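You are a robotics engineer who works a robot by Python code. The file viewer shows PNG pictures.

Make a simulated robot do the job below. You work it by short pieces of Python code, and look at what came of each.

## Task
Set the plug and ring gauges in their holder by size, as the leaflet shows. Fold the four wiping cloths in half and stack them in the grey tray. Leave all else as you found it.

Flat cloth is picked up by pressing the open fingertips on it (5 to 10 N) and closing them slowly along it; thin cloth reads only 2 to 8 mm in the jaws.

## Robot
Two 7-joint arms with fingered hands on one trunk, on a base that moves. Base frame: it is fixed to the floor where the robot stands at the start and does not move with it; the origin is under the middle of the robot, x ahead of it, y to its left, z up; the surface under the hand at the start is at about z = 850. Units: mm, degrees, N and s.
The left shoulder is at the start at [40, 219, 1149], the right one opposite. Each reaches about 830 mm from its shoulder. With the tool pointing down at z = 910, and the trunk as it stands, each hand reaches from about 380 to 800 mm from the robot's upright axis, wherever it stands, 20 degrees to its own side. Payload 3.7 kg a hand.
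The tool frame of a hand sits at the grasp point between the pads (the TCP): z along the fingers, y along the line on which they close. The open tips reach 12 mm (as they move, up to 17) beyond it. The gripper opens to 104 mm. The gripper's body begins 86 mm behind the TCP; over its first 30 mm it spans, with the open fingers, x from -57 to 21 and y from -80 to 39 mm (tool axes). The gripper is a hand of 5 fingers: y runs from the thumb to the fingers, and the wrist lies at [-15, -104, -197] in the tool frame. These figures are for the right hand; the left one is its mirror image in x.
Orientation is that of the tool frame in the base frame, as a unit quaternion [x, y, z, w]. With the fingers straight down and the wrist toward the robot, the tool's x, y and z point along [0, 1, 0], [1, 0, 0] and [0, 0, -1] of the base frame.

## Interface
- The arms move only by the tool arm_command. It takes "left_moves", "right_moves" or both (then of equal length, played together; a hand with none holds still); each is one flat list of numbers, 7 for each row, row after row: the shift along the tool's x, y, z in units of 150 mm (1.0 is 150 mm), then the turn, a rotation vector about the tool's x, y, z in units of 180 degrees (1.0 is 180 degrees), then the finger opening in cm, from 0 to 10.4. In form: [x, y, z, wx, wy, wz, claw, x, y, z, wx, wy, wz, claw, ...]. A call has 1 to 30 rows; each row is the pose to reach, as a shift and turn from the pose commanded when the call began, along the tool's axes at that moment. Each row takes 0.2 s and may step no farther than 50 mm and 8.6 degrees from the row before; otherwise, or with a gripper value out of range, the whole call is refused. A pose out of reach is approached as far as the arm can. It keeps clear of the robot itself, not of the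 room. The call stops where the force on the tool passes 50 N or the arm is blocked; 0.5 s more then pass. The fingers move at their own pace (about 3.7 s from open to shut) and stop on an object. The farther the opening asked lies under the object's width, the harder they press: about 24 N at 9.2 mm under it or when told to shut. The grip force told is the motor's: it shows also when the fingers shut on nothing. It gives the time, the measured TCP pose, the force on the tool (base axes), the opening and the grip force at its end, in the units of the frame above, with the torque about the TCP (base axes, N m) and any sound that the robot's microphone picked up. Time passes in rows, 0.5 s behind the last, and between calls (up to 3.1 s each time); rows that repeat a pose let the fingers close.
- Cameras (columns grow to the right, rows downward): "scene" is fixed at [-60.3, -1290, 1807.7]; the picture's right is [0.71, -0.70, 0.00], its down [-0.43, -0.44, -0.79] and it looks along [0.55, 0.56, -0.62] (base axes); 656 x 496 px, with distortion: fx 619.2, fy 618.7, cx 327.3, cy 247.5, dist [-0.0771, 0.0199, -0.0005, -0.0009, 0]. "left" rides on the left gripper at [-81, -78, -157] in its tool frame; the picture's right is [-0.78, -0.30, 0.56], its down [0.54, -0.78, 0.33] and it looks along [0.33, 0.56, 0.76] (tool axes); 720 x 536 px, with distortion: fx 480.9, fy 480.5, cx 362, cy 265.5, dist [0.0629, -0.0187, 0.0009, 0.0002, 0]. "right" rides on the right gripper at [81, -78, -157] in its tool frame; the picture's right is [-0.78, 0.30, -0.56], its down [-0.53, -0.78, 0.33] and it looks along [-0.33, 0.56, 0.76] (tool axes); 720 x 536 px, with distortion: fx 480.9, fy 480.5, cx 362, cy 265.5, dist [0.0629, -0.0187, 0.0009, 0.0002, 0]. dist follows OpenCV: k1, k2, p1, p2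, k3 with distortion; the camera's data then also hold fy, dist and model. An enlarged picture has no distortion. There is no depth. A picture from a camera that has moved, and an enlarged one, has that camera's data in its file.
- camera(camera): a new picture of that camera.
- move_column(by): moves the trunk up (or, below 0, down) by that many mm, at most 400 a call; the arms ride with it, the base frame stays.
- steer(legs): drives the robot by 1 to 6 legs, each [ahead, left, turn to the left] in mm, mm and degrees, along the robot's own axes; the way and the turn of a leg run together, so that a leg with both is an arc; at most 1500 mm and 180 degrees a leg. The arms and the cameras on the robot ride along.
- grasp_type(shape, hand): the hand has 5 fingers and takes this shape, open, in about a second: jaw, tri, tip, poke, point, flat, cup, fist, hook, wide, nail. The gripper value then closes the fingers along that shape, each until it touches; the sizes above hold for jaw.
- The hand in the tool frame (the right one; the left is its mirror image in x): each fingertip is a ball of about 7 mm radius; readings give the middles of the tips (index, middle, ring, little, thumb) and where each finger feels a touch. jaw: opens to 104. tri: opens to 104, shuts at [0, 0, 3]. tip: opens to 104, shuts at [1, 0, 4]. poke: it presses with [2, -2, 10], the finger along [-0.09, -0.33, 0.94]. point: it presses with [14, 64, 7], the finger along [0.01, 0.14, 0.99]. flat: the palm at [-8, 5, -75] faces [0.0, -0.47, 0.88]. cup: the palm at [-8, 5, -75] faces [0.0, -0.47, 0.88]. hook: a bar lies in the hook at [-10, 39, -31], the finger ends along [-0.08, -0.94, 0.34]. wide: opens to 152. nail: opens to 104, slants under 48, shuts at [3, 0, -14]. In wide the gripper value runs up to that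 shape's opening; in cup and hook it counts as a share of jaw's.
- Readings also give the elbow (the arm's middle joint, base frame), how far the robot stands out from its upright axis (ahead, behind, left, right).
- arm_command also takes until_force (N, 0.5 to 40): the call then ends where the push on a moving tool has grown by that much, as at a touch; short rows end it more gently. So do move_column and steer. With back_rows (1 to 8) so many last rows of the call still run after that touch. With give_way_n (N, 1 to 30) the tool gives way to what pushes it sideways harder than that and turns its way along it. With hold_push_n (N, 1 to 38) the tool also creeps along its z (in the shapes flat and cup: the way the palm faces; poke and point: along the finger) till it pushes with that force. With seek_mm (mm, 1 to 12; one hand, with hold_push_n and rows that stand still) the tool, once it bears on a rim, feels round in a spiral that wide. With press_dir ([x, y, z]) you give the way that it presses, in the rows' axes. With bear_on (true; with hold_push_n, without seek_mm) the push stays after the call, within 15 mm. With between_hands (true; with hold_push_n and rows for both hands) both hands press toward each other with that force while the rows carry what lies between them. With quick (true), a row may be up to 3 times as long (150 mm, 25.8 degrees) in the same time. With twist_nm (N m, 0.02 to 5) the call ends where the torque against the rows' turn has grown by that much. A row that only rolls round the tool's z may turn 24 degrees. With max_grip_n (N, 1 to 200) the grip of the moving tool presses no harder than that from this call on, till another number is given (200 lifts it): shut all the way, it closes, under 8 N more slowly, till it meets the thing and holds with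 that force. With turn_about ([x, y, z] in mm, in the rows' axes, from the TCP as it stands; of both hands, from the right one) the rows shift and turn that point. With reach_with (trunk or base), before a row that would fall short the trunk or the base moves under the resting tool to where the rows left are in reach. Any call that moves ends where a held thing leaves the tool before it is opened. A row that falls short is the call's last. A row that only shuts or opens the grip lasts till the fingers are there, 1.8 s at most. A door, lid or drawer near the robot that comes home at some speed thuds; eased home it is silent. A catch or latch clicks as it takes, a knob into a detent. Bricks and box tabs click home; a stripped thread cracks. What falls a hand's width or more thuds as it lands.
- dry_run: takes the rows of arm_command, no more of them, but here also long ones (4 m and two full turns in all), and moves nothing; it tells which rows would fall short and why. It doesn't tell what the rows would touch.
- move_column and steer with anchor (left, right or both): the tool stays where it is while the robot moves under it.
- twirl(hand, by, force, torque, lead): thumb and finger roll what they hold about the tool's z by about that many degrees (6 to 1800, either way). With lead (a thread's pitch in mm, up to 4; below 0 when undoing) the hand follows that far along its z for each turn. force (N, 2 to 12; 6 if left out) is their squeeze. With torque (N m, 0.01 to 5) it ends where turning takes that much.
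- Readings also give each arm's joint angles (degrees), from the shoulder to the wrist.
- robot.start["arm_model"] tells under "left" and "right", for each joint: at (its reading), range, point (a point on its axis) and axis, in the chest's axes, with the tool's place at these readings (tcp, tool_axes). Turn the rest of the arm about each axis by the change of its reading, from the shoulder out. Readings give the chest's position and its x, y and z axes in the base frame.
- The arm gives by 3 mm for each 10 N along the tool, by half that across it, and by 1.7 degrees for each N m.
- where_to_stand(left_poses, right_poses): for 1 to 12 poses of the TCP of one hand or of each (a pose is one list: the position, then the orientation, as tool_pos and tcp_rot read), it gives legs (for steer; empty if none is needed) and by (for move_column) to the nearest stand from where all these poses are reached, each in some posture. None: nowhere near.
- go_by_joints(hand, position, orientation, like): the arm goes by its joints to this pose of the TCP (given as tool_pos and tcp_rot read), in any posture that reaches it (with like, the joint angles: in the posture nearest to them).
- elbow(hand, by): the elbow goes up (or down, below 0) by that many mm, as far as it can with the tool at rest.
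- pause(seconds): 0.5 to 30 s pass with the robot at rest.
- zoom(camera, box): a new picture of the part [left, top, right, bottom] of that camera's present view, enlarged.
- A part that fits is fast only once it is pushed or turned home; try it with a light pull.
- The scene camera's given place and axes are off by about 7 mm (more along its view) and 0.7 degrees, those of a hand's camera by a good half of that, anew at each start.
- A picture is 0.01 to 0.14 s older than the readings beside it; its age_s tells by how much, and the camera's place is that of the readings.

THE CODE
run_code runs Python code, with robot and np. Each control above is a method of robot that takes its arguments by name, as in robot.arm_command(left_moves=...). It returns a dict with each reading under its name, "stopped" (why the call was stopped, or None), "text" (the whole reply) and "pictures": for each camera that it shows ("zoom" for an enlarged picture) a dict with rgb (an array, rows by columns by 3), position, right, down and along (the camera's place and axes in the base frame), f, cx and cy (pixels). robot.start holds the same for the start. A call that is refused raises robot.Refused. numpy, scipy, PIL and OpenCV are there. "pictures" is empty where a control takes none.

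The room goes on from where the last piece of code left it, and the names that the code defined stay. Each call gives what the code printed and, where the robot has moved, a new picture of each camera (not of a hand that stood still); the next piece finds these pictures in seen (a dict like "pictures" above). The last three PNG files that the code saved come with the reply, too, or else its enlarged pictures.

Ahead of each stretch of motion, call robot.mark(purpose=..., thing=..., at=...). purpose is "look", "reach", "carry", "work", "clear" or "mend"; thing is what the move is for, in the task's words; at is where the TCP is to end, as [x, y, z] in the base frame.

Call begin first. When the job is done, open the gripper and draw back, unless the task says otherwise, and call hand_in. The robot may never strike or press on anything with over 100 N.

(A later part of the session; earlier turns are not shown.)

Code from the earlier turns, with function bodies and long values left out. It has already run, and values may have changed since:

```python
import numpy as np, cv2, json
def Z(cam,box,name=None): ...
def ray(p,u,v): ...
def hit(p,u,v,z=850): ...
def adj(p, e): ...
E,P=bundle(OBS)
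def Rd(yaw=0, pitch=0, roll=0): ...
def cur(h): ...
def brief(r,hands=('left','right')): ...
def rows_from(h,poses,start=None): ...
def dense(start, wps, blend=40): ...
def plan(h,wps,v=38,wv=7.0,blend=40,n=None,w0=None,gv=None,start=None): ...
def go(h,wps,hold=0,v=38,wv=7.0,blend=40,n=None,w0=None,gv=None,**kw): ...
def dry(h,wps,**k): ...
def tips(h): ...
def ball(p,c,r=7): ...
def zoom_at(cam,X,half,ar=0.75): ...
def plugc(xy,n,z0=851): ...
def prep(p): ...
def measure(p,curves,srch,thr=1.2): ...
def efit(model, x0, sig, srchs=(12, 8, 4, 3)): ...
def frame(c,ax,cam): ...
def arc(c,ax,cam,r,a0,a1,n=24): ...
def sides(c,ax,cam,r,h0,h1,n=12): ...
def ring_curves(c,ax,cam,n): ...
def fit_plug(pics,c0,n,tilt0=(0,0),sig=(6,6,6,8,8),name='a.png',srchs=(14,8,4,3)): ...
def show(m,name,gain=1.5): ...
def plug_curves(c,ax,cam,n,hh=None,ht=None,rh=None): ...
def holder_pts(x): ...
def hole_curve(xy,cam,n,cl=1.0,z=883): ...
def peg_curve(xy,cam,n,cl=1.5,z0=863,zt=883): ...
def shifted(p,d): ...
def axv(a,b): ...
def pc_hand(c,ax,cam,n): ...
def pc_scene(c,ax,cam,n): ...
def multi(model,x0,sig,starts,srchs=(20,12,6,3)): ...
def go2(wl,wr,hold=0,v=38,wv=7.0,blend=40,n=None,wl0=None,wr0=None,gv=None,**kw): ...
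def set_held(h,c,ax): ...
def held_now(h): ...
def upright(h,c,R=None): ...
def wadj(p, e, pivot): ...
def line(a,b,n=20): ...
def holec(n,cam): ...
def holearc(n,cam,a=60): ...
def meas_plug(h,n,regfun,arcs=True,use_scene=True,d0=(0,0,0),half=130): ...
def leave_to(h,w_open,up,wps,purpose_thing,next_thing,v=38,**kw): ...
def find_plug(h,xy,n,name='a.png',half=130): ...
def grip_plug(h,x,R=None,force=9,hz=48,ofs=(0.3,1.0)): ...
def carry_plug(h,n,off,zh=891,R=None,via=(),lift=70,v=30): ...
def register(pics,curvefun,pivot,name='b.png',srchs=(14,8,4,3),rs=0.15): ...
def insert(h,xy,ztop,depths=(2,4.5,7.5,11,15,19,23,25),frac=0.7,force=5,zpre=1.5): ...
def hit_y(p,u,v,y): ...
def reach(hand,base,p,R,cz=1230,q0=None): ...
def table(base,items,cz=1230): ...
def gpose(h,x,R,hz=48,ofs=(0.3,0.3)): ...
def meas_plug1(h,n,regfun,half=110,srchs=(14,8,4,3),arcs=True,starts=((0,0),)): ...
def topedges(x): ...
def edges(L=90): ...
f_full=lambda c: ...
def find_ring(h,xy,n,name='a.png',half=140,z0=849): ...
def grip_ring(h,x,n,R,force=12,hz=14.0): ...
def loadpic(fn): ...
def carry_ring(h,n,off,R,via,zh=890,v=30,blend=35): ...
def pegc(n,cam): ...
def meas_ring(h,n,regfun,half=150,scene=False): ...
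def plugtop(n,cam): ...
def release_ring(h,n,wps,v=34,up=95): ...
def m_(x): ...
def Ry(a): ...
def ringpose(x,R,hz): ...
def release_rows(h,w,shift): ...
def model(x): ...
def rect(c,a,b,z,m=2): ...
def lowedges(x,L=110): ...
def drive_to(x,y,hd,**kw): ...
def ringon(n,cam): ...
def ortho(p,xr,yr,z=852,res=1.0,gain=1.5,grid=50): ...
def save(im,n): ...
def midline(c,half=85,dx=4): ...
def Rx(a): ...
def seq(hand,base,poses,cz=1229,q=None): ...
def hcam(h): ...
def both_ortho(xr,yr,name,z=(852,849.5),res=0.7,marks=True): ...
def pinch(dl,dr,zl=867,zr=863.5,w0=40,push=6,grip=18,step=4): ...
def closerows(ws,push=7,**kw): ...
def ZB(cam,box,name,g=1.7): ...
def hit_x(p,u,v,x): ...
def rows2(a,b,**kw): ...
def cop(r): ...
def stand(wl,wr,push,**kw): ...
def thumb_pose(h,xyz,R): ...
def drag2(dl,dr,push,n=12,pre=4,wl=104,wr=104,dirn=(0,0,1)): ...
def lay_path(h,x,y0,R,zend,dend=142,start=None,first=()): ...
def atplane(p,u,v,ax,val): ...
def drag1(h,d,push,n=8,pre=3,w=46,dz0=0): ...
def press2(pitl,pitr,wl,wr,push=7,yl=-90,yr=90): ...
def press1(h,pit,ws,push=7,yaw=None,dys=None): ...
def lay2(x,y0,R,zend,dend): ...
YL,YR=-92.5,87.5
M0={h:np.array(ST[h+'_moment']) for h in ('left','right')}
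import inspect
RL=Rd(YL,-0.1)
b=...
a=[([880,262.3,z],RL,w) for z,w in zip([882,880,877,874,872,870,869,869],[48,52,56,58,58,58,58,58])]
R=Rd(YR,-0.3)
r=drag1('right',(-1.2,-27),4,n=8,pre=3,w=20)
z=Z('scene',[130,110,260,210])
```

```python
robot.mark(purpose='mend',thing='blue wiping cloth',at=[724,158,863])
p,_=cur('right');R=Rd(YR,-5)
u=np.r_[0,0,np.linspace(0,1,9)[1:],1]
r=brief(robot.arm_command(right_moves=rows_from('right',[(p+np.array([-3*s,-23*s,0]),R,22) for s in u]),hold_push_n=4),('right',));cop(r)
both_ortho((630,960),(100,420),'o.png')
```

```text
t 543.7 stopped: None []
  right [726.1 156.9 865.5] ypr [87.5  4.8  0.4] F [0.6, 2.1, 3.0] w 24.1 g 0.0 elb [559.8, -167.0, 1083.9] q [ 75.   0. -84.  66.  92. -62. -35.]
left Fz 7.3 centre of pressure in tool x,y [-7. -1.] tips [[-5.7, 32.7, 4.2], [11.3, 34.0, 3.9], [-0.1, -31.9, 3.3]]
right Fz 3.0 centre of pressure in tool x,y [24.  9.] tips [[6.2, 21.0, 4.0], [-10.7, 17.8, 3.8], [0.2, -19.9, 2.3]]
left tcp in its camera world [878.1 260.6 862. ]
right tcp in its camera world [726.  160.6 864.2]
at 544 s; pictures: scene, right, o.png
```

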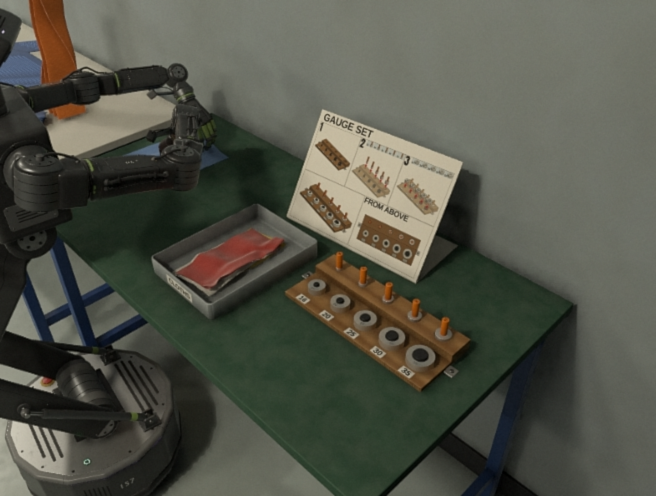

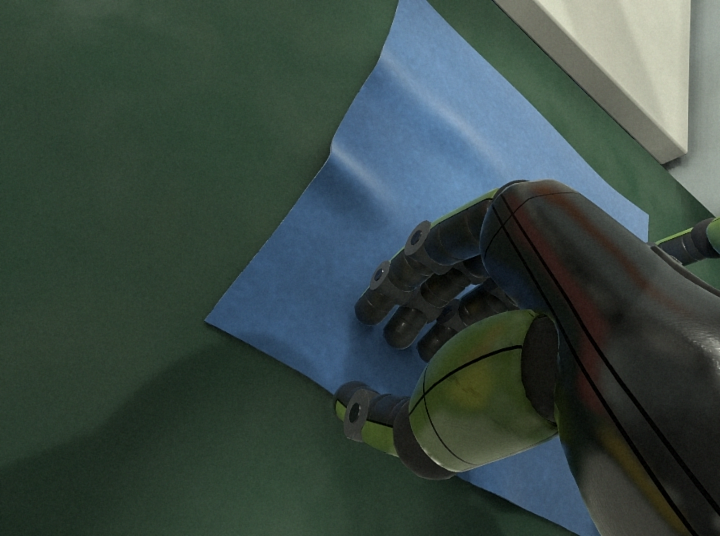

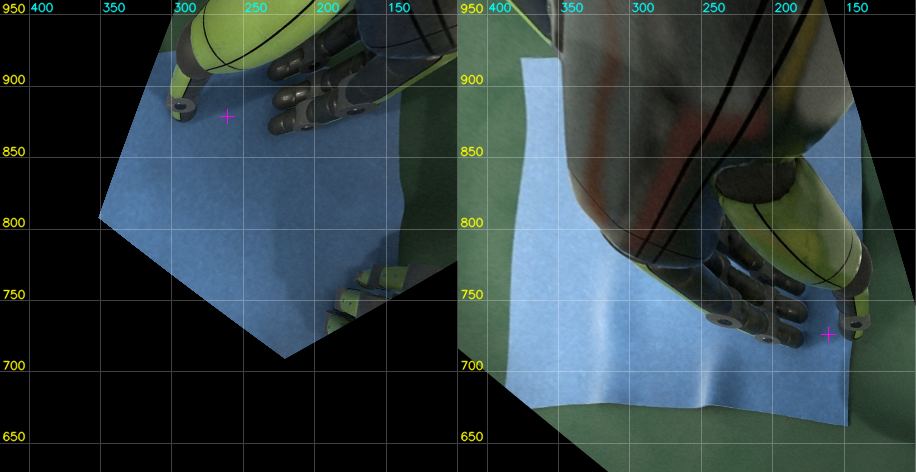

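```python
robot.mark(purpose='reach',thing='blue wiping cloth',at=[880,263,864])
RL=Rd(YL,0.1)
pr,_=cur('right')
b=[(pr+[0,0,8],Rd(YR,-5),24),(pr+[0,1,18],Rd(YR,-4),24),([724,172,889],Rd(YR,-3),26),([721,200,890],Rd(YR,-2),30),([718,228,890],Rd(YR,-1),34),([716,250,888],Rd(YR,0),38),([716,260,886],Rd(YR,0),38),([716,261,886],Rd(YR,0),38),([716,261,886],Rd(YR,0),38)]
a=[([880.5,y,z],RL,w) for y,z,w in zip([260.6,260.6,261,262,263,263,263,263,263],[868,873,874,874,874,873,871,870,869.5],[52,52,54,58,60,60,60,60,60])]
r=rows2([(np.array(p,float),R_,w) for p,R_,w in a],[(np.array(p,float),R_,w) for p,R_,w in b])
M0['left']=np.array(r['left_moment']);M0['right']=np.array(r['right_moment']);print(M0)
both_ortho((630,960),(100,420),'o0.png')
r=press1('left',[0.1]*6,[60]*6,push=7,yaw=YL);cop(r);print(tips('left').round(1))
both_ortho((630,960),(100,420),'o.png')
```

```text
t 545.8 stopped: None []
  left [879.9 264.8 865.5] ypr [-92.5   0.5  -0.2] F [-0.1, 0.2, 0.0] w 59.4 g 0.1 elb [607.1, 405.0, 1097.9] q [ 75.  32. -74.  37. 113. -80. -86.]
  right [716.6 260.6 883.4] ypr [87.5  0.3 -0.2] F [0.1, 0.0, 0.6] w 36.4 g 0.0 elb [559.9, -88.8, 1096.8] q [ 77. -14. -86.  55.  95. -56. -34.]
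{'left': array([-0.1, -0. ,  0.1]), 'right': array([-0.,  0., -0.])}
left tcp in its camera world [877.2 264.9 864.3]
right tcp in its camera world [716.5 264.4 882.4]
t 547.5 stopped: None []
  left [879.7 264.8 863.6] ypr [-92.6  -0.3  -0.1] F [-2.1, 1.2, 8.8] w 62.2 g 1.0 elb [607.9, 400.9, 1095.9] q [ 75.  32. -73.  35. 113. -81. -87.]
left Fz 7.3 centre of pressure in tool x,y [  3. -29.] tips [[-6.0, 36.8, 3.5], [10.6, 35.9, 3.8], [0.2, -38.0, 3.6]]
right Fz 0.2 centre of pressure in tool x,y [41. 18.] tips [[5.8, 25.9, 3.4], [-10.9, 26.6, 3.3], [-1.0, -27.0, 3.3]]
[[872.  228.3 860.3]
 [888.6 228.4 860. ]
 [905.9 226.7 863.6]
 [921.1 222.5 875.4]
 [881.6 302.7 859.8]]
left tcp in its camera world [877.  264.9 862.4]
right tcp in its camera world [715.8 264.6 883.1]
at 548 s; pictures: scene, right, left, o0.png, o.png
```

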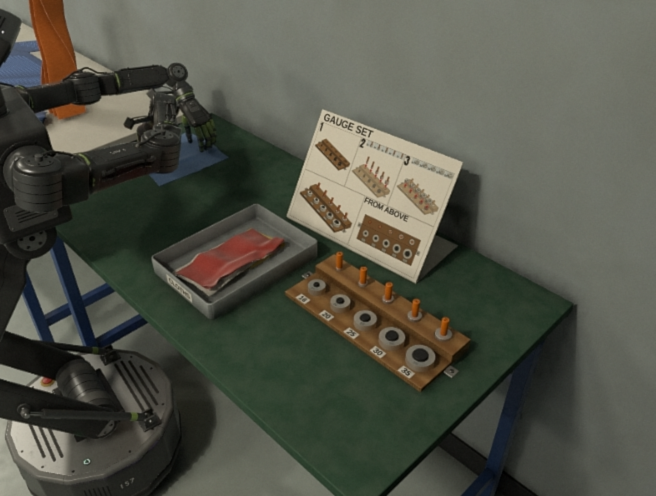

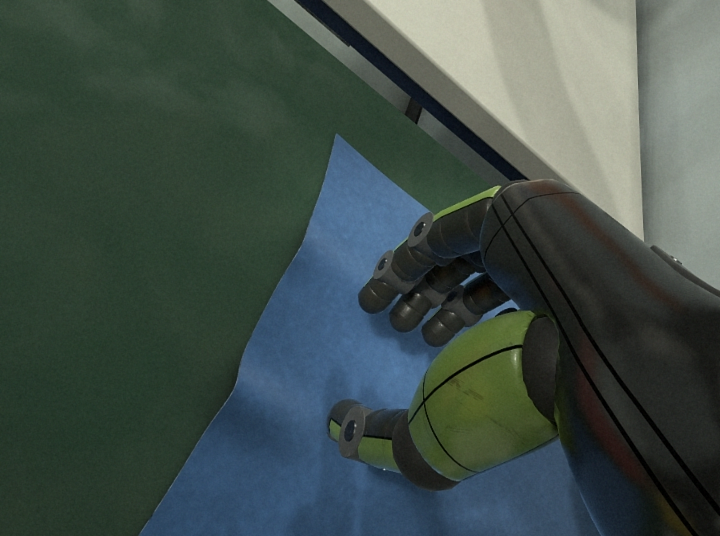

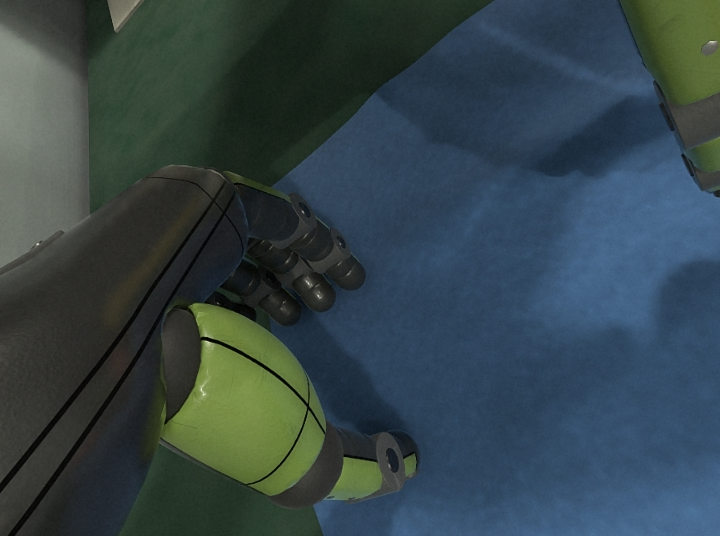

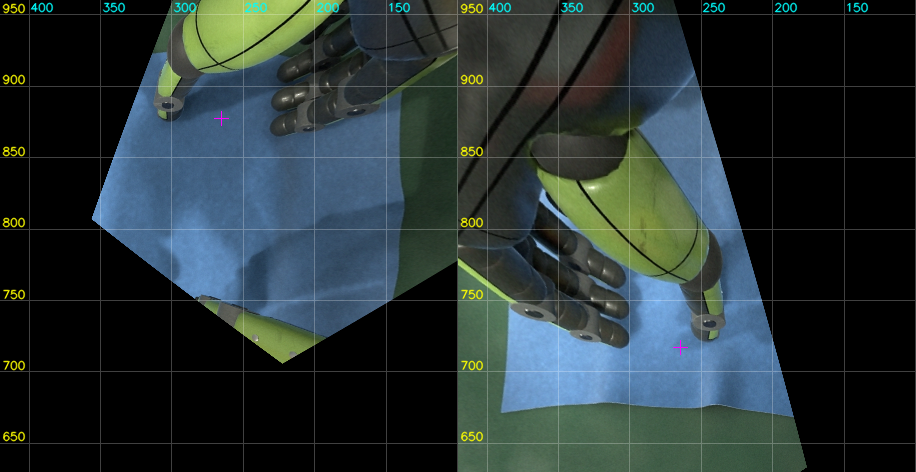

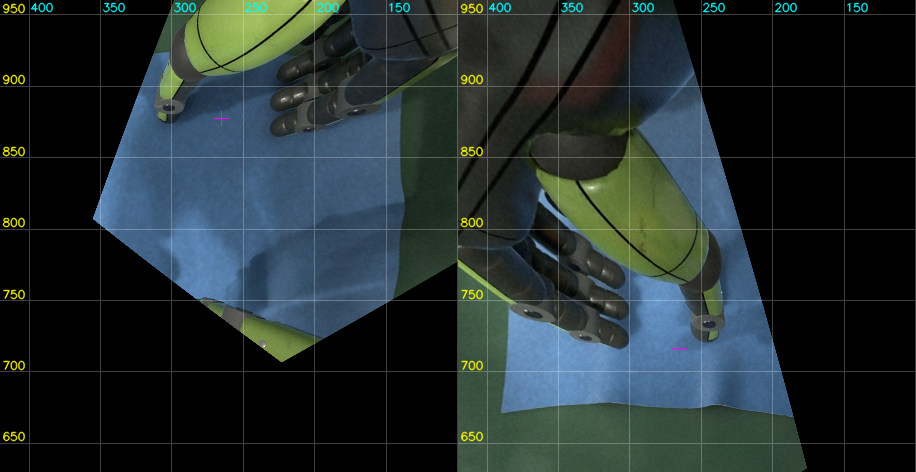

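```python
robot.mark(purpose='work',thing='blue wiping cloth',at=[880,264,863])
r=press1('left',[-0.1]*9,[59,56,53,50,47,44,41,39,39],push=7,yaw=YL);cop(r);print(tips('left').round(1))
both_ortho((630,960),(100,420),'o.png')
```

```text
t 551.1 stopped: None []
  left [880.4 262.8 863.3] ypr [-92.2  -0.3   0.4] F [-2.2, -1.3, 8.4] w 39.5 g 0.0 elb [607.2, 405.0, 1094.8] q [ 75.  32. -73.  36. 113. -80. -86.]
left Fz 6.4 centre of pressure in tool x,y [17.  9.] tips [[-6.8, 25.2, 3.8], [11.3, 26.5, 3.7], [-0.5, -28.1, 2.7]]
right Fz 0.0 centre of pressure in tool x,y [80. -4.] tips [[5.8, 25.9, 3.4], [-10.9, 26.6, 3.3], [-1.0, -27.0, 3.3]]
[[872.7 237.9 859.6]
 [890.7 235.9 859.8]
 [907.3 234.5 864. ]
 [921.9 231.9 875.8]
 [881.  290.9 860.4]]
left tcp in its camera world [877.7 262.9 862.1]
right tcp in its camera world [715.5 264.7 882.8]
at 551 s; pictures: scene, left, o.png
```

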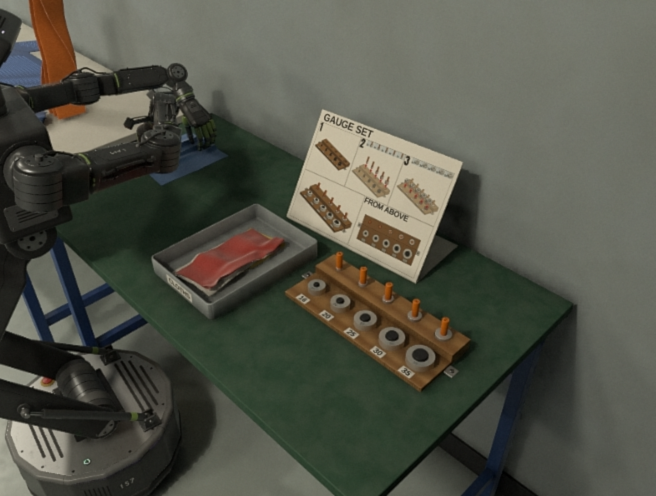

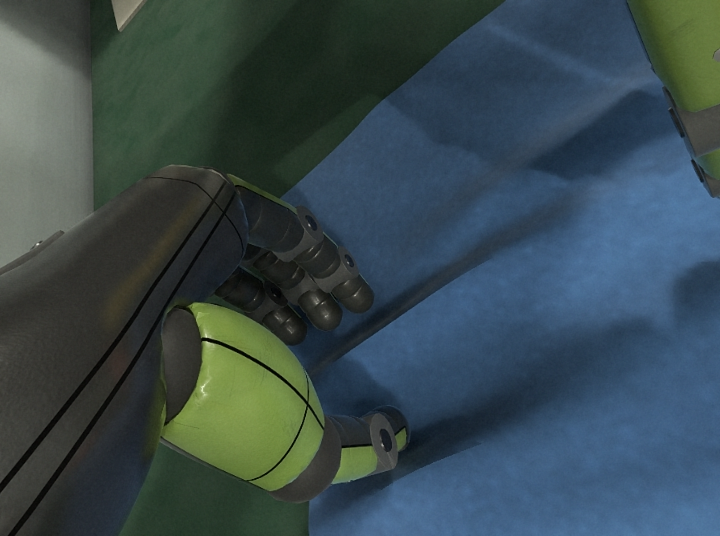

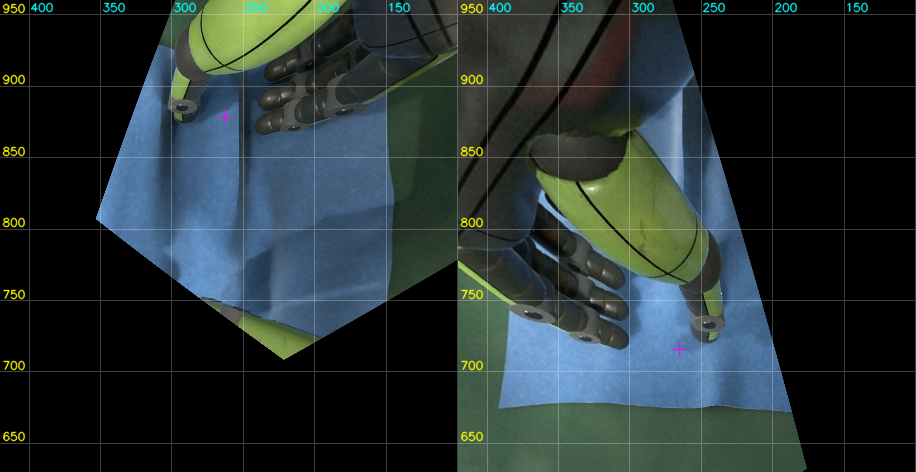

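```python
zl=ZB('left',[270,220,570,520],'z.png',2.2)
zr=ZB('right',[420,376,640,536],'z2.png',1.7)
z=Z('scene',[150,125,240,190]);save(np.clip(z['rgb']*1.8,0,255).astype(np.uint8),'z3.png')
print(zl['position'],zr['position'],zl['rgb'].shape,zr['rgb'].shape)
```

```text
[ 797.6  345.3 1016. ] [ 624.2  188.4 1040.2] (540, 720, 3) (540, 720, 3)
at 551 s; pictures: z.png, z2.png, z3.png
```

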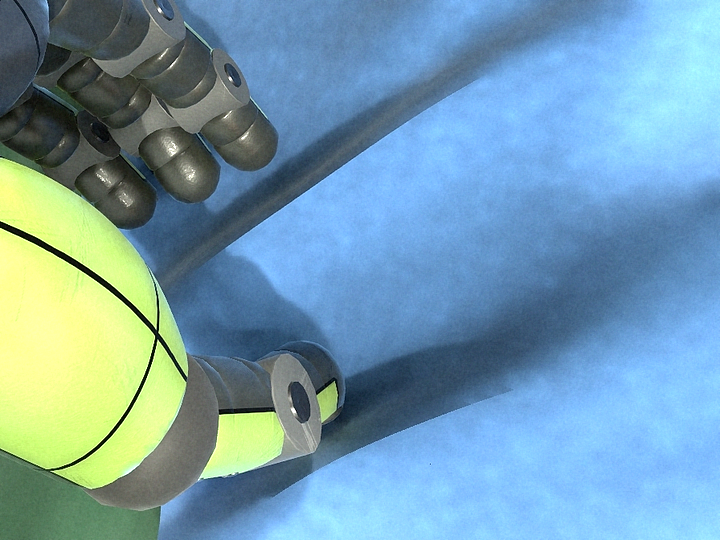

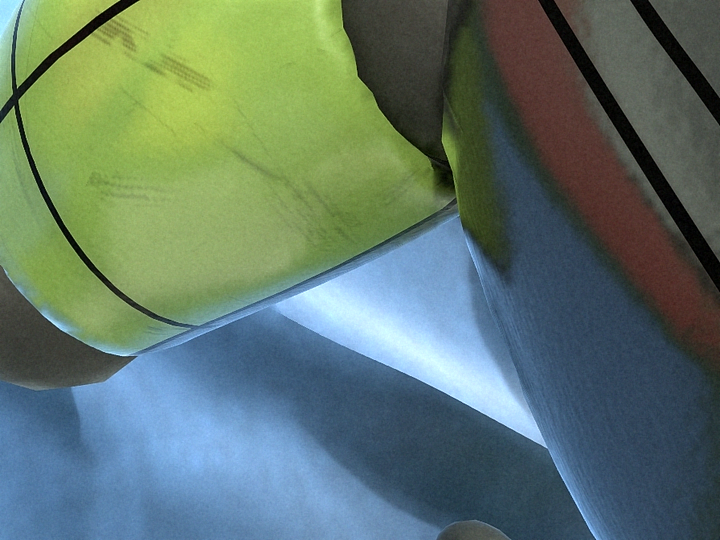

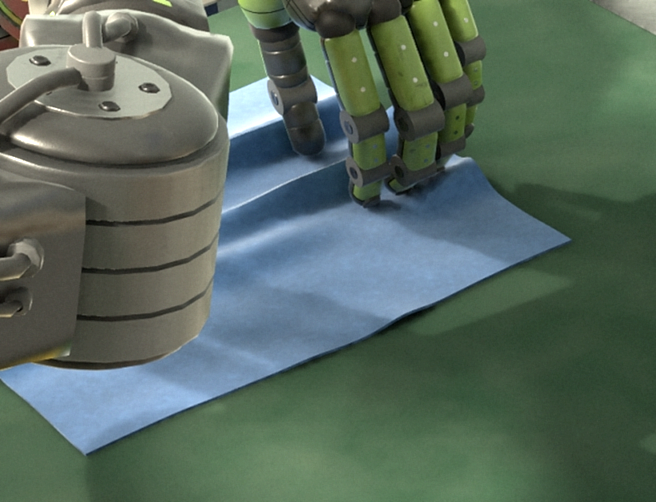

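```python
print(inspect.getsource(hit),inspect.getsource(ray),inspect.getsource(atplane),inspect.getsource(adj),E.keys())
zs=Z('scene',[185,130,235,168]);save(np.clip(zs['rgb']*2.0,0,255).astype(np.uint8),'z.png')
zs2=Z('scene',[150,125,240,190])
for px in [(87,455),(571,240)]:
    print(hit(adj(zs2,E['s']),px[0],px[1],851))
```

```text
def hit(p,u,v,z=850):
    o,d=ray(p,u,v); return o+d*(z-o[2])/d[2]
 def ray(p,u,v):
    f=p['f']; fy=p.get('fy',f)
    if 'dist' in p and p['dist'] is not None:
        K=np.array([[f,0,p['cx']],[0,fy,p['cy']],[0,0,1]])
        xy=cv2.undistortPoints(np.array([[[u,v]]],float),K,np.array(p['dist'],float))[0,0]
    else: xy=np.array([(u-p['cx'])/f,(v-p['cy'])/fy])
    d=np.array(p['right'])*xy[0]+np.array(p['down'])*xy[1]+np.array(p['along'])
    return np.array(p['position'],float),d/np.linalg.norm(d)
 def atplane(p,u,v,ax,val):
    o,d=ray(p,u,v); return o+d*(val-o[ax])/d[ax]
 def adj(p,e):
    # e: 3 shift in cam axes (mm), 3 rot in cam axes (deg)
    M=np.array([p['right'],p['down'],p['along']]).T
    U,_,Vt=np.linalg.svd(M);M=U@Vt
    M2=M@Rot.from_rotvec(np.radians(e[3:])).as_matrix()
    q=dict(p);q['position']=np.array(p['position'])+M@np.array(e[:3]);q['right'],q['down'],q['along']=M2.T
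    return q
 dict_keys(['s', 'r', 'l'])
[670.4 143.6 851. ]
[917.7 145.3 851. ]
at 551 s; pictures: z.png
```

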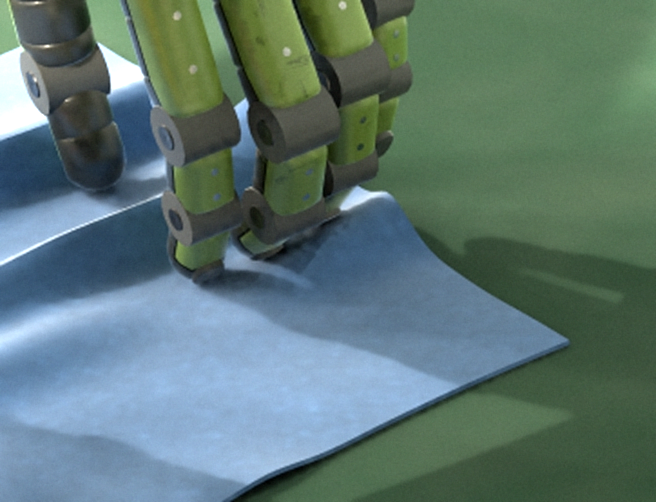

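```python
zz=adj(zs,E['s'])
c=hit(zz,570,343,851);print('corner',c)
for px in [(500,301),(440,262),(415,228),(390,195),(360,187),(135,62),(100,45)]:
    print(px,atplane(zz,px[0],px[1],0,c[0]+2).round(1),hit(zz,px[0],px[1],851).round(1))
print('index tip',hit(zz,198,270,857),'thumb tip',hit(zz,95,172,858), tips('left')[[0,4]])
# ridge apex line
for px in [(0,265),(80,228),(160,196)]:
    print(px,[hit(zz,px[0],px[1],z).round(1) for z in (858,862,866)])
for px in [(0,140),(45,124),(130,85)]:
    print('2nd',px,[hit(zz,px[0],px[1],z).round(1) for z in (858,862,866)])
```

```text
corner [917.3 144.  851. ]
(500, 301) [919.3 174.7 849.7] [918.  172.8 851. ]
(440, 262) [919.3 198.8 851.2] [919.5 199.1 851. ]
(415, 228) [919.3 207.9 857.1] [925.6 217.5 851. ]
(390, 195) [919.3 217.  862.8] [931.5 235.8 851. ]
(360, 187) [919.3 229.9 860.1] [928.7 244.5 851. ]
(135, 62) [919.3 325.7 859.5] [928.1 340.3 851. ]
(100, 45) [919.3 341.3 858.7] [927.2 354.5 851. ]
index tip [869.1 228.5 857. ] thumb tip [879.5 286.6 858. ] [[872.7 237.9 859.6]
 [881.  290.9 860.4]]
(0, 265) [array([835.5, 263.5, 858. ]), array([831.7, 256.9, 862. ]), array([827.9, 250.4, 866. ])]
(80, 228) [array([860.1, 265.2, 858. ]), array([856.3, 258.6, 862. ]), array([852.4, 252.1, 866. ])]
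(160, 196) [array([883.7, 264.8, 858. ]), array([879.7, 258.2, 862. ]), array([875.7, 251.7, 866. ])]
2nd (0, 140) [array([872.5, 317.6, 858. ]), array([868.6, 310.8, 862. ]), array([864.6, 304.1, 866. ])]
2nd (45, 124) [array([885.4, 316.7, 858. ]), array([881.4, 309.9, 862. ]), array([877.4, 303.2, 866. ])]
2nd (130, 85) [array([912.7, 318.9, 858. ]), array([908.6, 312.1, 862. ]), array([904.5, 305.3, 866. ])]
at 551 s; pictures: none, as the robot has not moved
```

```python
robot.mark(purpose='work',thing='blue wiping cloth',at=[880,261,863])
ws=[36,32,28,24,20,16,12,8,4,0,0,0]
pit=[0,0.3,0.6,1,1.5,2,2.6,3.2,3.8,4.2,4.2,4.2]
r=press1('left',pit,ws,push=6,yaw=YL,dys=list(np.linspace(-0.3,-2,12)));cop(r);print(tips('left').round(1))
both_ortho((630,960),(100,420),'o.png')
z=Z('scene',[150,125,240,190]);save(np.clip(z['rgb']*1.8,0,255).astype(np.uint8),'z3.png')
```

```text
t 554.3 stopped: None []
  left [880.  262.7 862.8] ypr [-92.6  -3.8  -0.3] F [0.4, -0.8, 7.4] w 3.4 g 24.1 elb [607.9, 398.0, 1092.0] q [ 74.  31. -71.  32. 115. -82. -90.]
left Fz 7.4 centre of pressure in tool x,y [ 4. -7.] tips [[-3.5, 9.2, 4.2], [11.2, 4.9, 2.6], [-0.6, -3.1, -0.5]]
right Fz 0.1 centre of pressure in tool x,y [ 3. 60.] tips [[5.8, 25.9, 3.4], [-10.9, 26.6, 3.3], [-1.0, -27.0, 3.3]]
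[[876.1 253.4 859.2]
 [890.9 257.1 860.5]
 [907.6 258.5 861.9]
 [921.8 257.  874.6]
 [879.5 265.9 863.1]]
left tcp in its camera world [877.3 262.7 861.6]
right tcp in its camera world [715.3 264.7 882.8]
at 554 s; pictures: scene, left, o.png, z3.png
```

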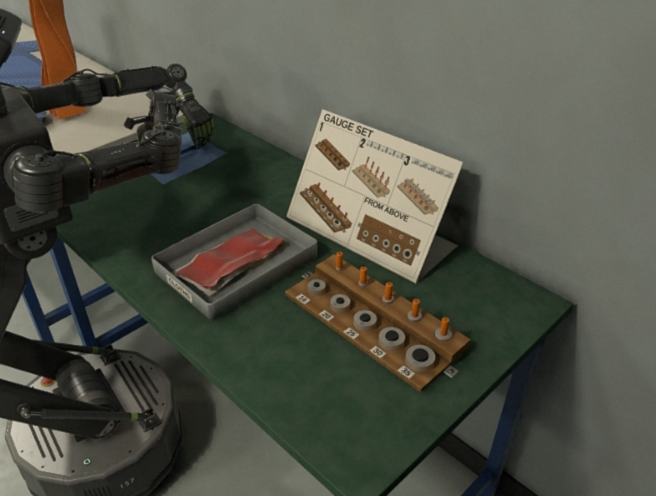

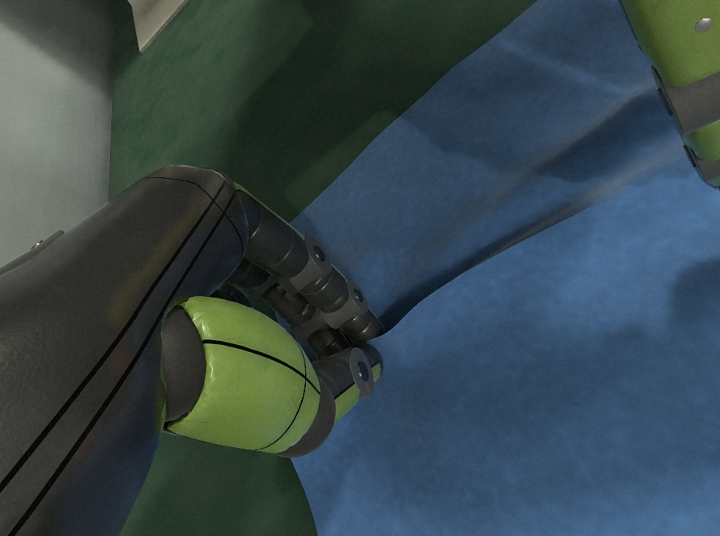

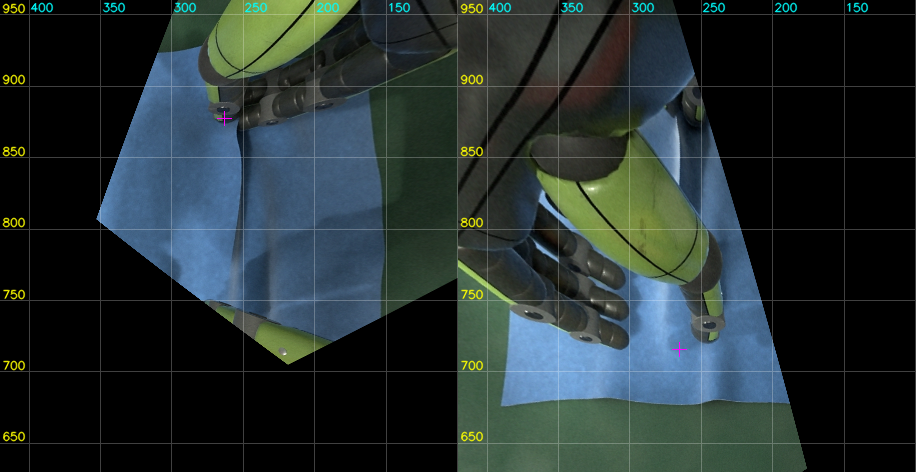

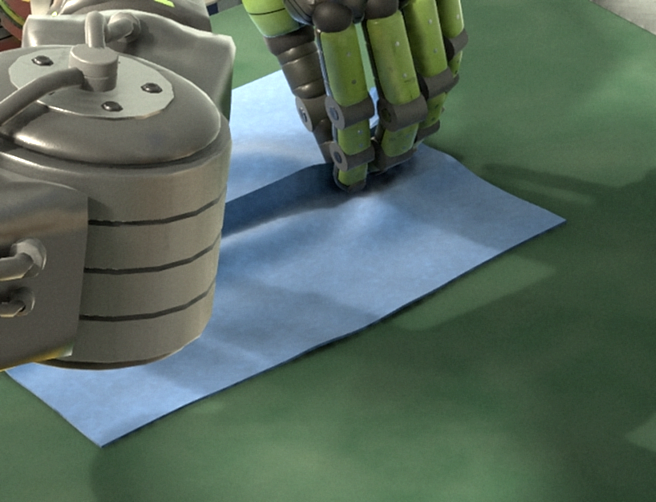

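```python
robot.mark(purpose='reach',thing='blue wiping cloth',at=[722,263,863])
R=Rd(YR,0.1)
r=go('right',[([722,263,876],R,41),([722,263,867],R,41)],v=8,blend=5,w0=38)
r=press1('right',[0.1]*5,[41]*5,push=7,yaw=YR);cop(r);print(tips('right').round(1))
both_ortho((630,960),(100,420),'o0.png')
robot.mark(purpose='work',thing='blue wiping cloth',at=[722,263,863])
r=press1('right',[0.1,0.1,0.2,0.3,0.4,0.5,0.5],[38,35,32,29,26,23,23],push=7,yaw=YR);cop(r);print(tips('right').round(1))
both_ortho((630,960),(100,420),'o.png')
```

```text
t 555.8 stopped: None []
  right [722.2 262.3 866.6] ypr [87.5  0.   0.1] F [0.0, -0.1, -0.1] w 39.2 g 0.0 elb [556.0, -78.9, 1086.9] q [ 75. -16. -86.  50.  95. -56. -38.]
t 557.0 stopped: None []
  right [722.7 262.8 863.4] ypr [87.5  0.   0. ] F [-0.1, -0.1, 7.2] w 40.9 g 0.1 elb [554.9, -77.0, 1085.0] q [ 74. -16. -86.  49.  95. -56. -38.]
left Fz 7.4 centre of pressure in tool x,y [-8.  2.] tips [[-3.5, 9.2, 4.2], [11.5, 3.5, 1.3], [1.3, -4.1, 0.2]]
right Fz 5.9 centre of pressure in tool x,y [-2. -2.] tips [[6.1, 27.0, 4.0], [-11.3, 27.6, 4.2], [0.0, -28.0, 3.4]]
[[717.8 290.  859.4]
 [735.2 289.9 859.2]
 [752.5 289.7 863. ]
 [767.9 290.8 875.3]
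 [721.5 234.8 860. ]]
left tcp in its camera world [876.7 262.1 862.1]
right tcp in its camera world [722.6 266.6 862.4]
t 558.9 stopped: stopped in row 7 (right hand): the held thing left the tool; the commanded pose is now the measured one []
  right [722.4 266.9 863.8] ypr [87.7 -0.9 -0.2] F [0.3, 3.0, 4.3] w 22.1 g 0.1 elb [554.0, -77.2, 1083.0] q [ 74. -16. -85.  49.  95. -55. -38.]
left Fz 3.2 centre of pressure in tool x,y [  1. -41.] tips [[-3.5, 9.2, 4.2], [11.5, 3.5, 1.3], [1.3, -4.1, 0.2]]
right Fz 4.3 centre of pressure in tool x,y [ -3. -12.] tips [[6.3, 22.1, 5.0], [-11.5, 17.9, 4.0], [-0.1, -18.1, 3.3]]
[[717.  289.3 859.1]
 [734.6 284.4 860.1]
 [751.4 284.4 863.5]
 [765.4 286.7 876.4]
 [721.8 248.9 860.2]]
left tcp in its camera world [877.5 262.4 862.7]
right tcp in its camera world [722.3 270.7 862.9]
at 559 s; pictures: scene, right, o0.png, o.png
```

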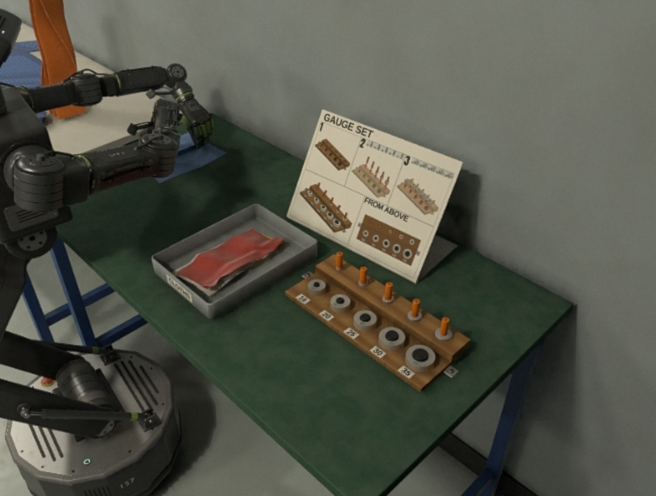

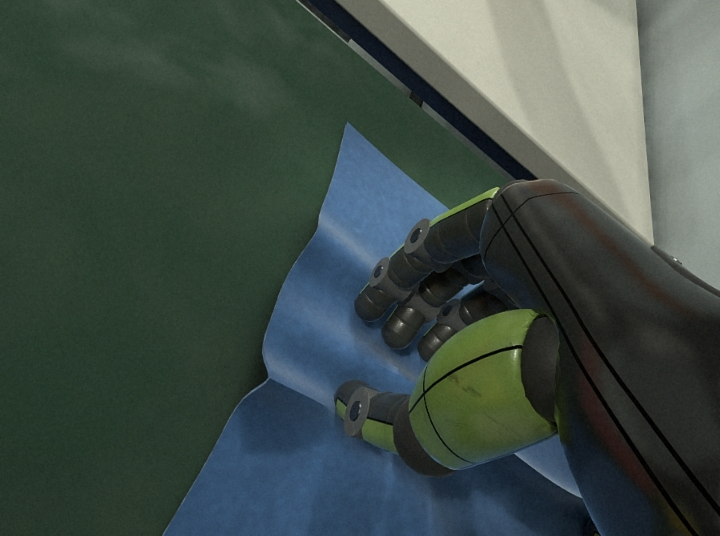

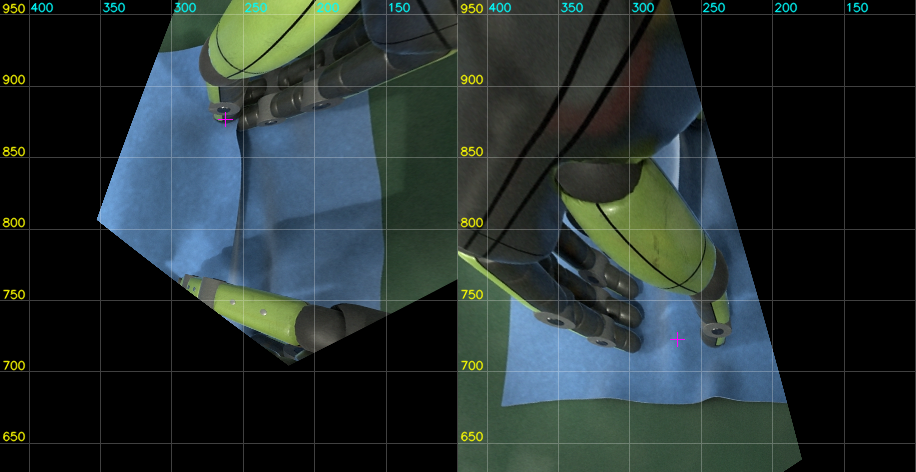

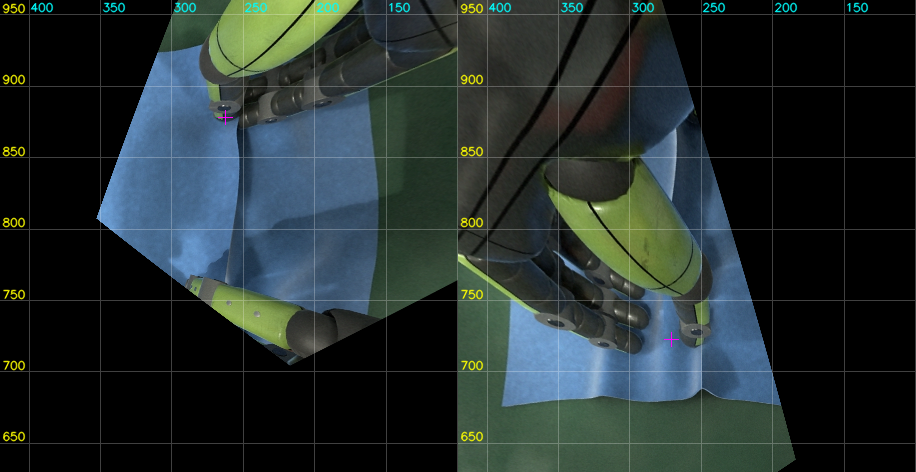

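```python
ws=[20,17,14,11,8,4,0,0,0]
pit=[0.8,1.2,1.7,2.3,3,3.6,4.2,4.2,4.2]
r=press1('right',pit,ws,push=6,yaw=YR);cop(r);print(tips('right').round(1))
both_ortho((630,960),(100,420),'o.png')
zr=ZB('right',[230,220,500,480],'z2.png',1.7)
```

```text
t 561.4 stopped: None []
  right [723.8 266.2 861.9] ypr [87.8 -4.5 -0.3] F [3.3, 1.3, 8.3] w 3.6 g 24.1 elb [554.0, -88.1, 1073.0] q [ 72. -14. -84.  51.  95. -53. -40.]
left Fz 3.0 centre of pressure in tool x,y [ -1. -17.] tips [[-3.5, 9.2, 4.2], [11.5, 3.5, 1.3], [1.3, -4.1, 0.2]]
right Fz 7.5 centre of pressure in tool x,y [12.  2.] tips [[6.3, 8.7, 2.8], [-11.3, 7.3, 3.4], [1.5, -2.4, 1.1]]
[[717.9 275.3 859.8]
 [735.4 273.3 859.1]
 [752.2 270.3 861.9]
 [765.9 271.1 875. ]
 [722.2 264.  860.6]]
left tcp in its camera world [877.4 262.2 862.6]
right tcp in its camera world [723.7 270.1 861.2]
at 561 s; pictures: scene, right, o.png, z2.png
```

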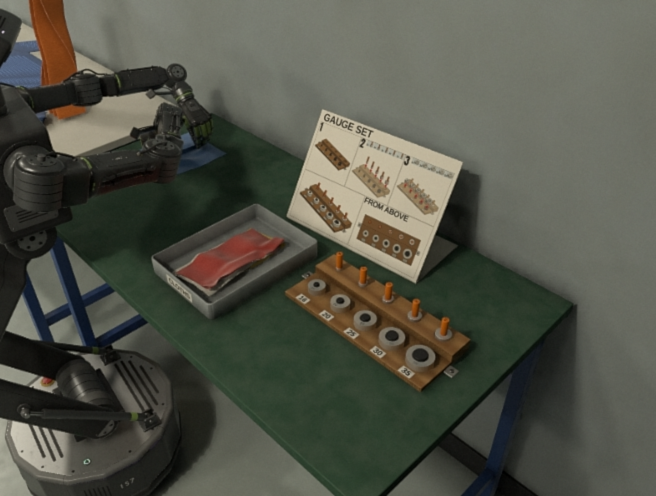

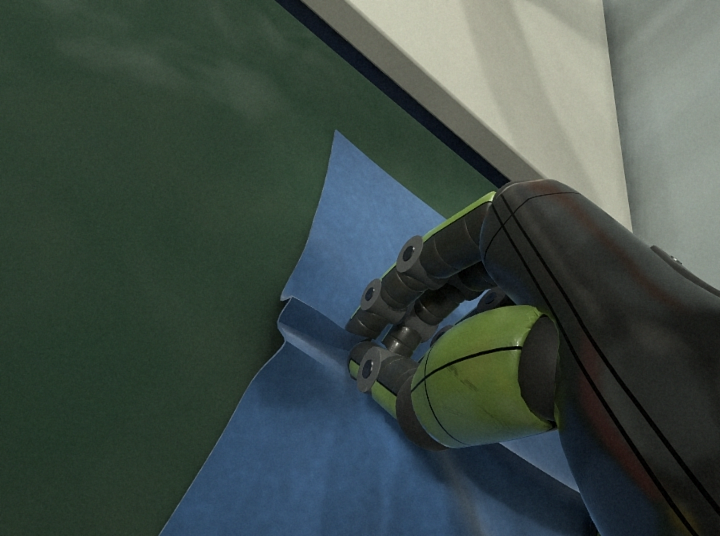

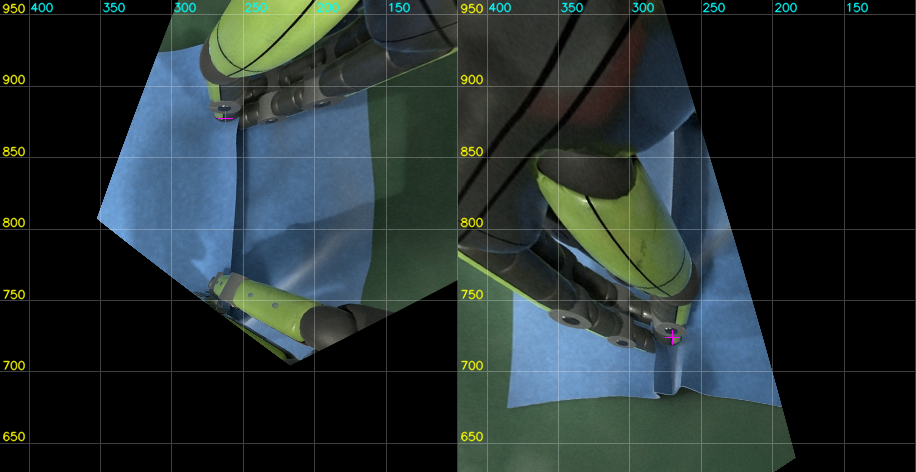

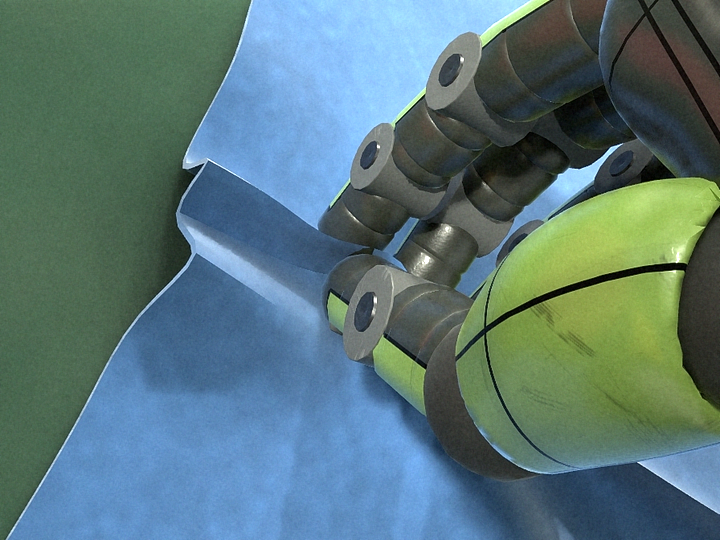

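```python
pl,_=cur('left');pr,_=cur('right')
dz=np.array([3,8,15,24,35,48,62,76,90,104,118,131,142,151,157,160.])
s=dz/160
a=[(pl+[-1.5*min(1,3*q),0,z],Rd(-92.5,4.2-3.7*q),0) for z,q in zip(dz,s)]
b=[(pr+[1.5*min(1,3*q),0,z],Rd(87.5,4.2-3.7*q),0) for z,q in zip(dz,s)]
d=robot.dry_run(left_moves=rows_from('left',a),right_moves=rows_from('right',b));print(d['text'][:1200])
```

```text
every row is in reach
left fingertips at the last pose, as now bent (base frame): [[875.0, 253.0, 1019.0], [890.0, 257.0, 1021.0], [906.0, 259.0, 1022.0], [921.0, 257.0, 1035.0], [880.0, 265.0, 1023.0]]
right fingertips at the last pose, as now bent (base frame): [[718.0, 275.0, 1016.0], [736.0, 273.0, 1016.0], [753.0, 270.0, 1018.0], [767.0, 271.0, 1031.0], [722.0, 263.0, 1018.0]]
at 561 s; pictures: scene
```

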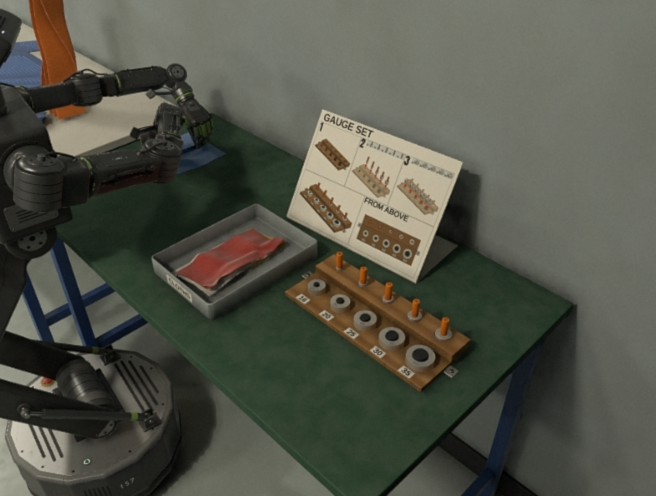

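```python
robot.mark(purpose='work',thing='blue wiping cloth',at=[878,262,1022])
dz=np.array([3,8,15,24,34,45,56,67,78,87,93,95.])
s=dz/95
a=[(pl+[-1.5*min(1,2*q),0,z],Rd(-92.5,4.2-3.7*q),0) for z,q in zip(dz,s)]
b=[(pr+[1.5*min(1,2*q),0,z],Rd(87.5,4.2-3.7*q),0) for z,q in zip(dz,s)]
r=rows2(a,b)
if r['stopped'] is None and r['left_width']>2 and r['right_width']>2:
    r=brief(robot.move_column(by=65));print(r['chest position'])
z=Z('scene',[110,60,260,210]);save(np.clip(z['rgb']*1.8,0,255).astype(np.uint8),'z3.png')
```

```text
t 564.3 stopped: None []
  left [878.4 261.5 957.9] ypr [-92.6  -0.6   0. ] F [-1.8, -0.4, -0.3] w 1.7 g 24.2 elb [607.0, 420.0, 1134.0] q [ 82.  35. -70.  44. 111. -87. -77.]
  right [725.5 266.  953.3] ypr [87.5 -0.3  0.1] F [1.3, 0.0, -0.1] w 0.0 g 24.1 elb [565.0, -83.0, 1139.1] q [ 85. -15. -84.  53. 100. -60. -33.]
at 564 s; pictures: scene, right, left, z3.png
```

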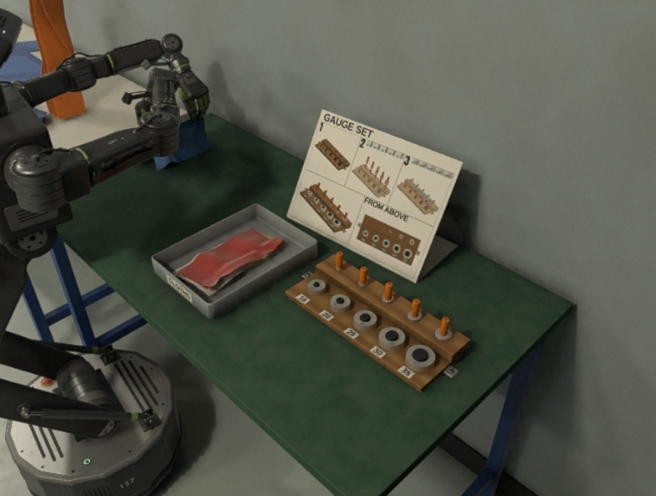

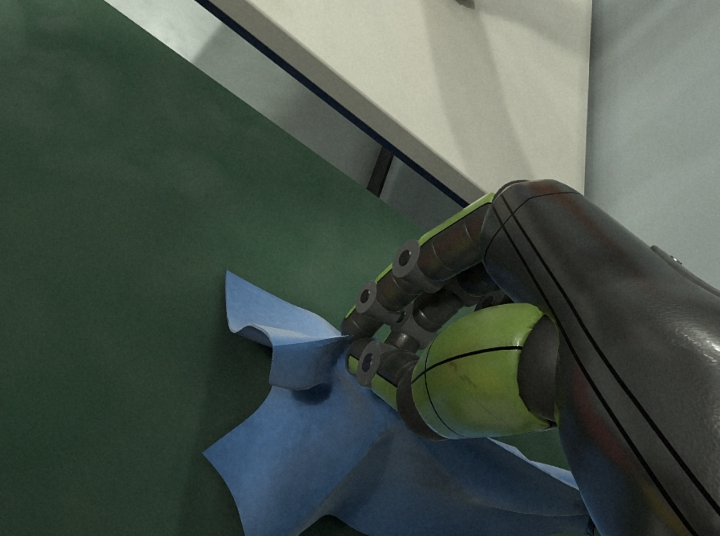

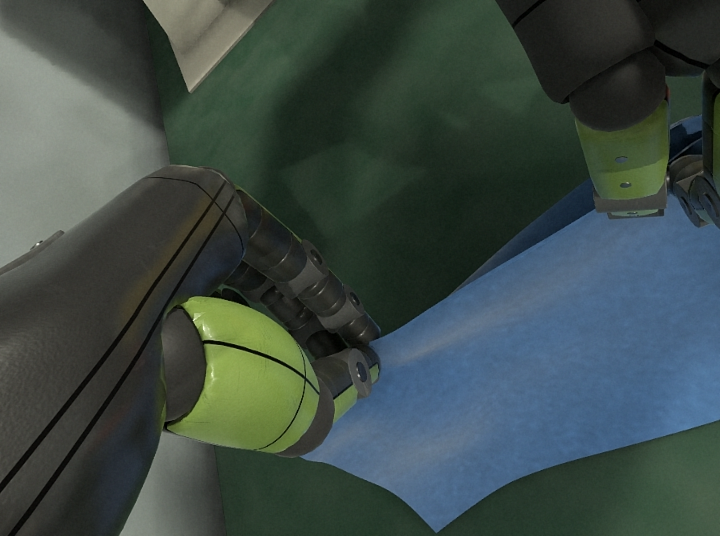

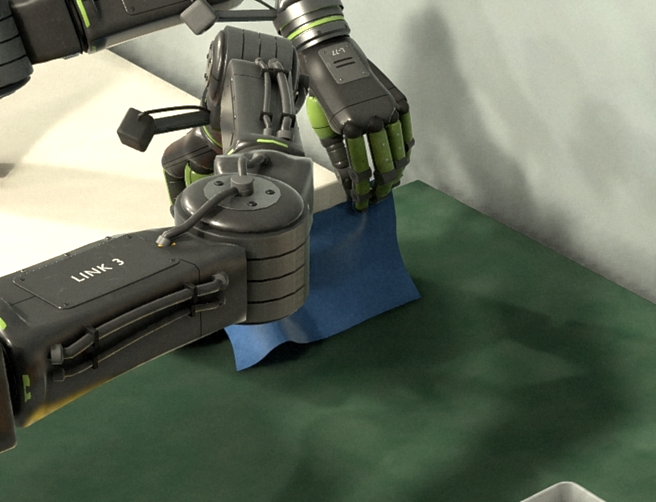

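```python
pl,RL=cur('left');pr,RR=cur('right')
a=[(pl+np.array([-2,0,1])*q,RL,0) for q in (.4,.8,1)]
b=[(pr+np.array([2,0,5])*q,RR,0) for q in (.4,.8,1)]
r=rows2(a,b)
r=brief(robot.move_column(by=65));print(r['chest position'])
z=Z('scene',[110,40,260,190]);save(np.clip(z['rgb']*1.8,0,255).astype(np.uint8),'z3.png')
save(hcam('right')['rgb'],'r.png');save(hcam('left')['rgb'],'l.png')
```

```text
t 565.3 stopped: None []
  left [876.4 262.1 958.3] ypr [-92.6  -0.6   0. ] F [-0.5, 0.0, -0.1] w 1.7 g 23.9 elb [604.9, 423.0, 1134.1] q [ 82.  36. -70.  45. 111. -87. -77.]
  right [726.3 266.1 958.3] ypr [87.4 -0.3  0.1] F [0.4, 0.2, -0.4] w 0.0 g 24.7 elb [565.0, -83.1, 1142.0] q [ 85. -15. -83.  52. 101. -61. -33.]
t 566.7 stopped: None []
  left [ 876.1  262.2 1022.4] ypr [-92.6  -0.5   0. ] F [-0.8, -0.1, 0.2] w 1.7 g 23.8 elb [604.8, 425.2, 1201.0] q [ 83.  36. -73.  45. 113. -86. -77.]
  right [ 726.8  266.2 1022.3] ypr [87.4 -0.3  0.1] F [0.4, 0.3, -0.4] w 0.0 g 24.3 elb [565.9, -83.0, 1208.9] q [ 86. -15. -84.  53. 102. -60. -33.]
[251.0, 83.0, 1227.1]
at 567 s; pictures: scene, right, left, z3.png, r.png, l.png
```

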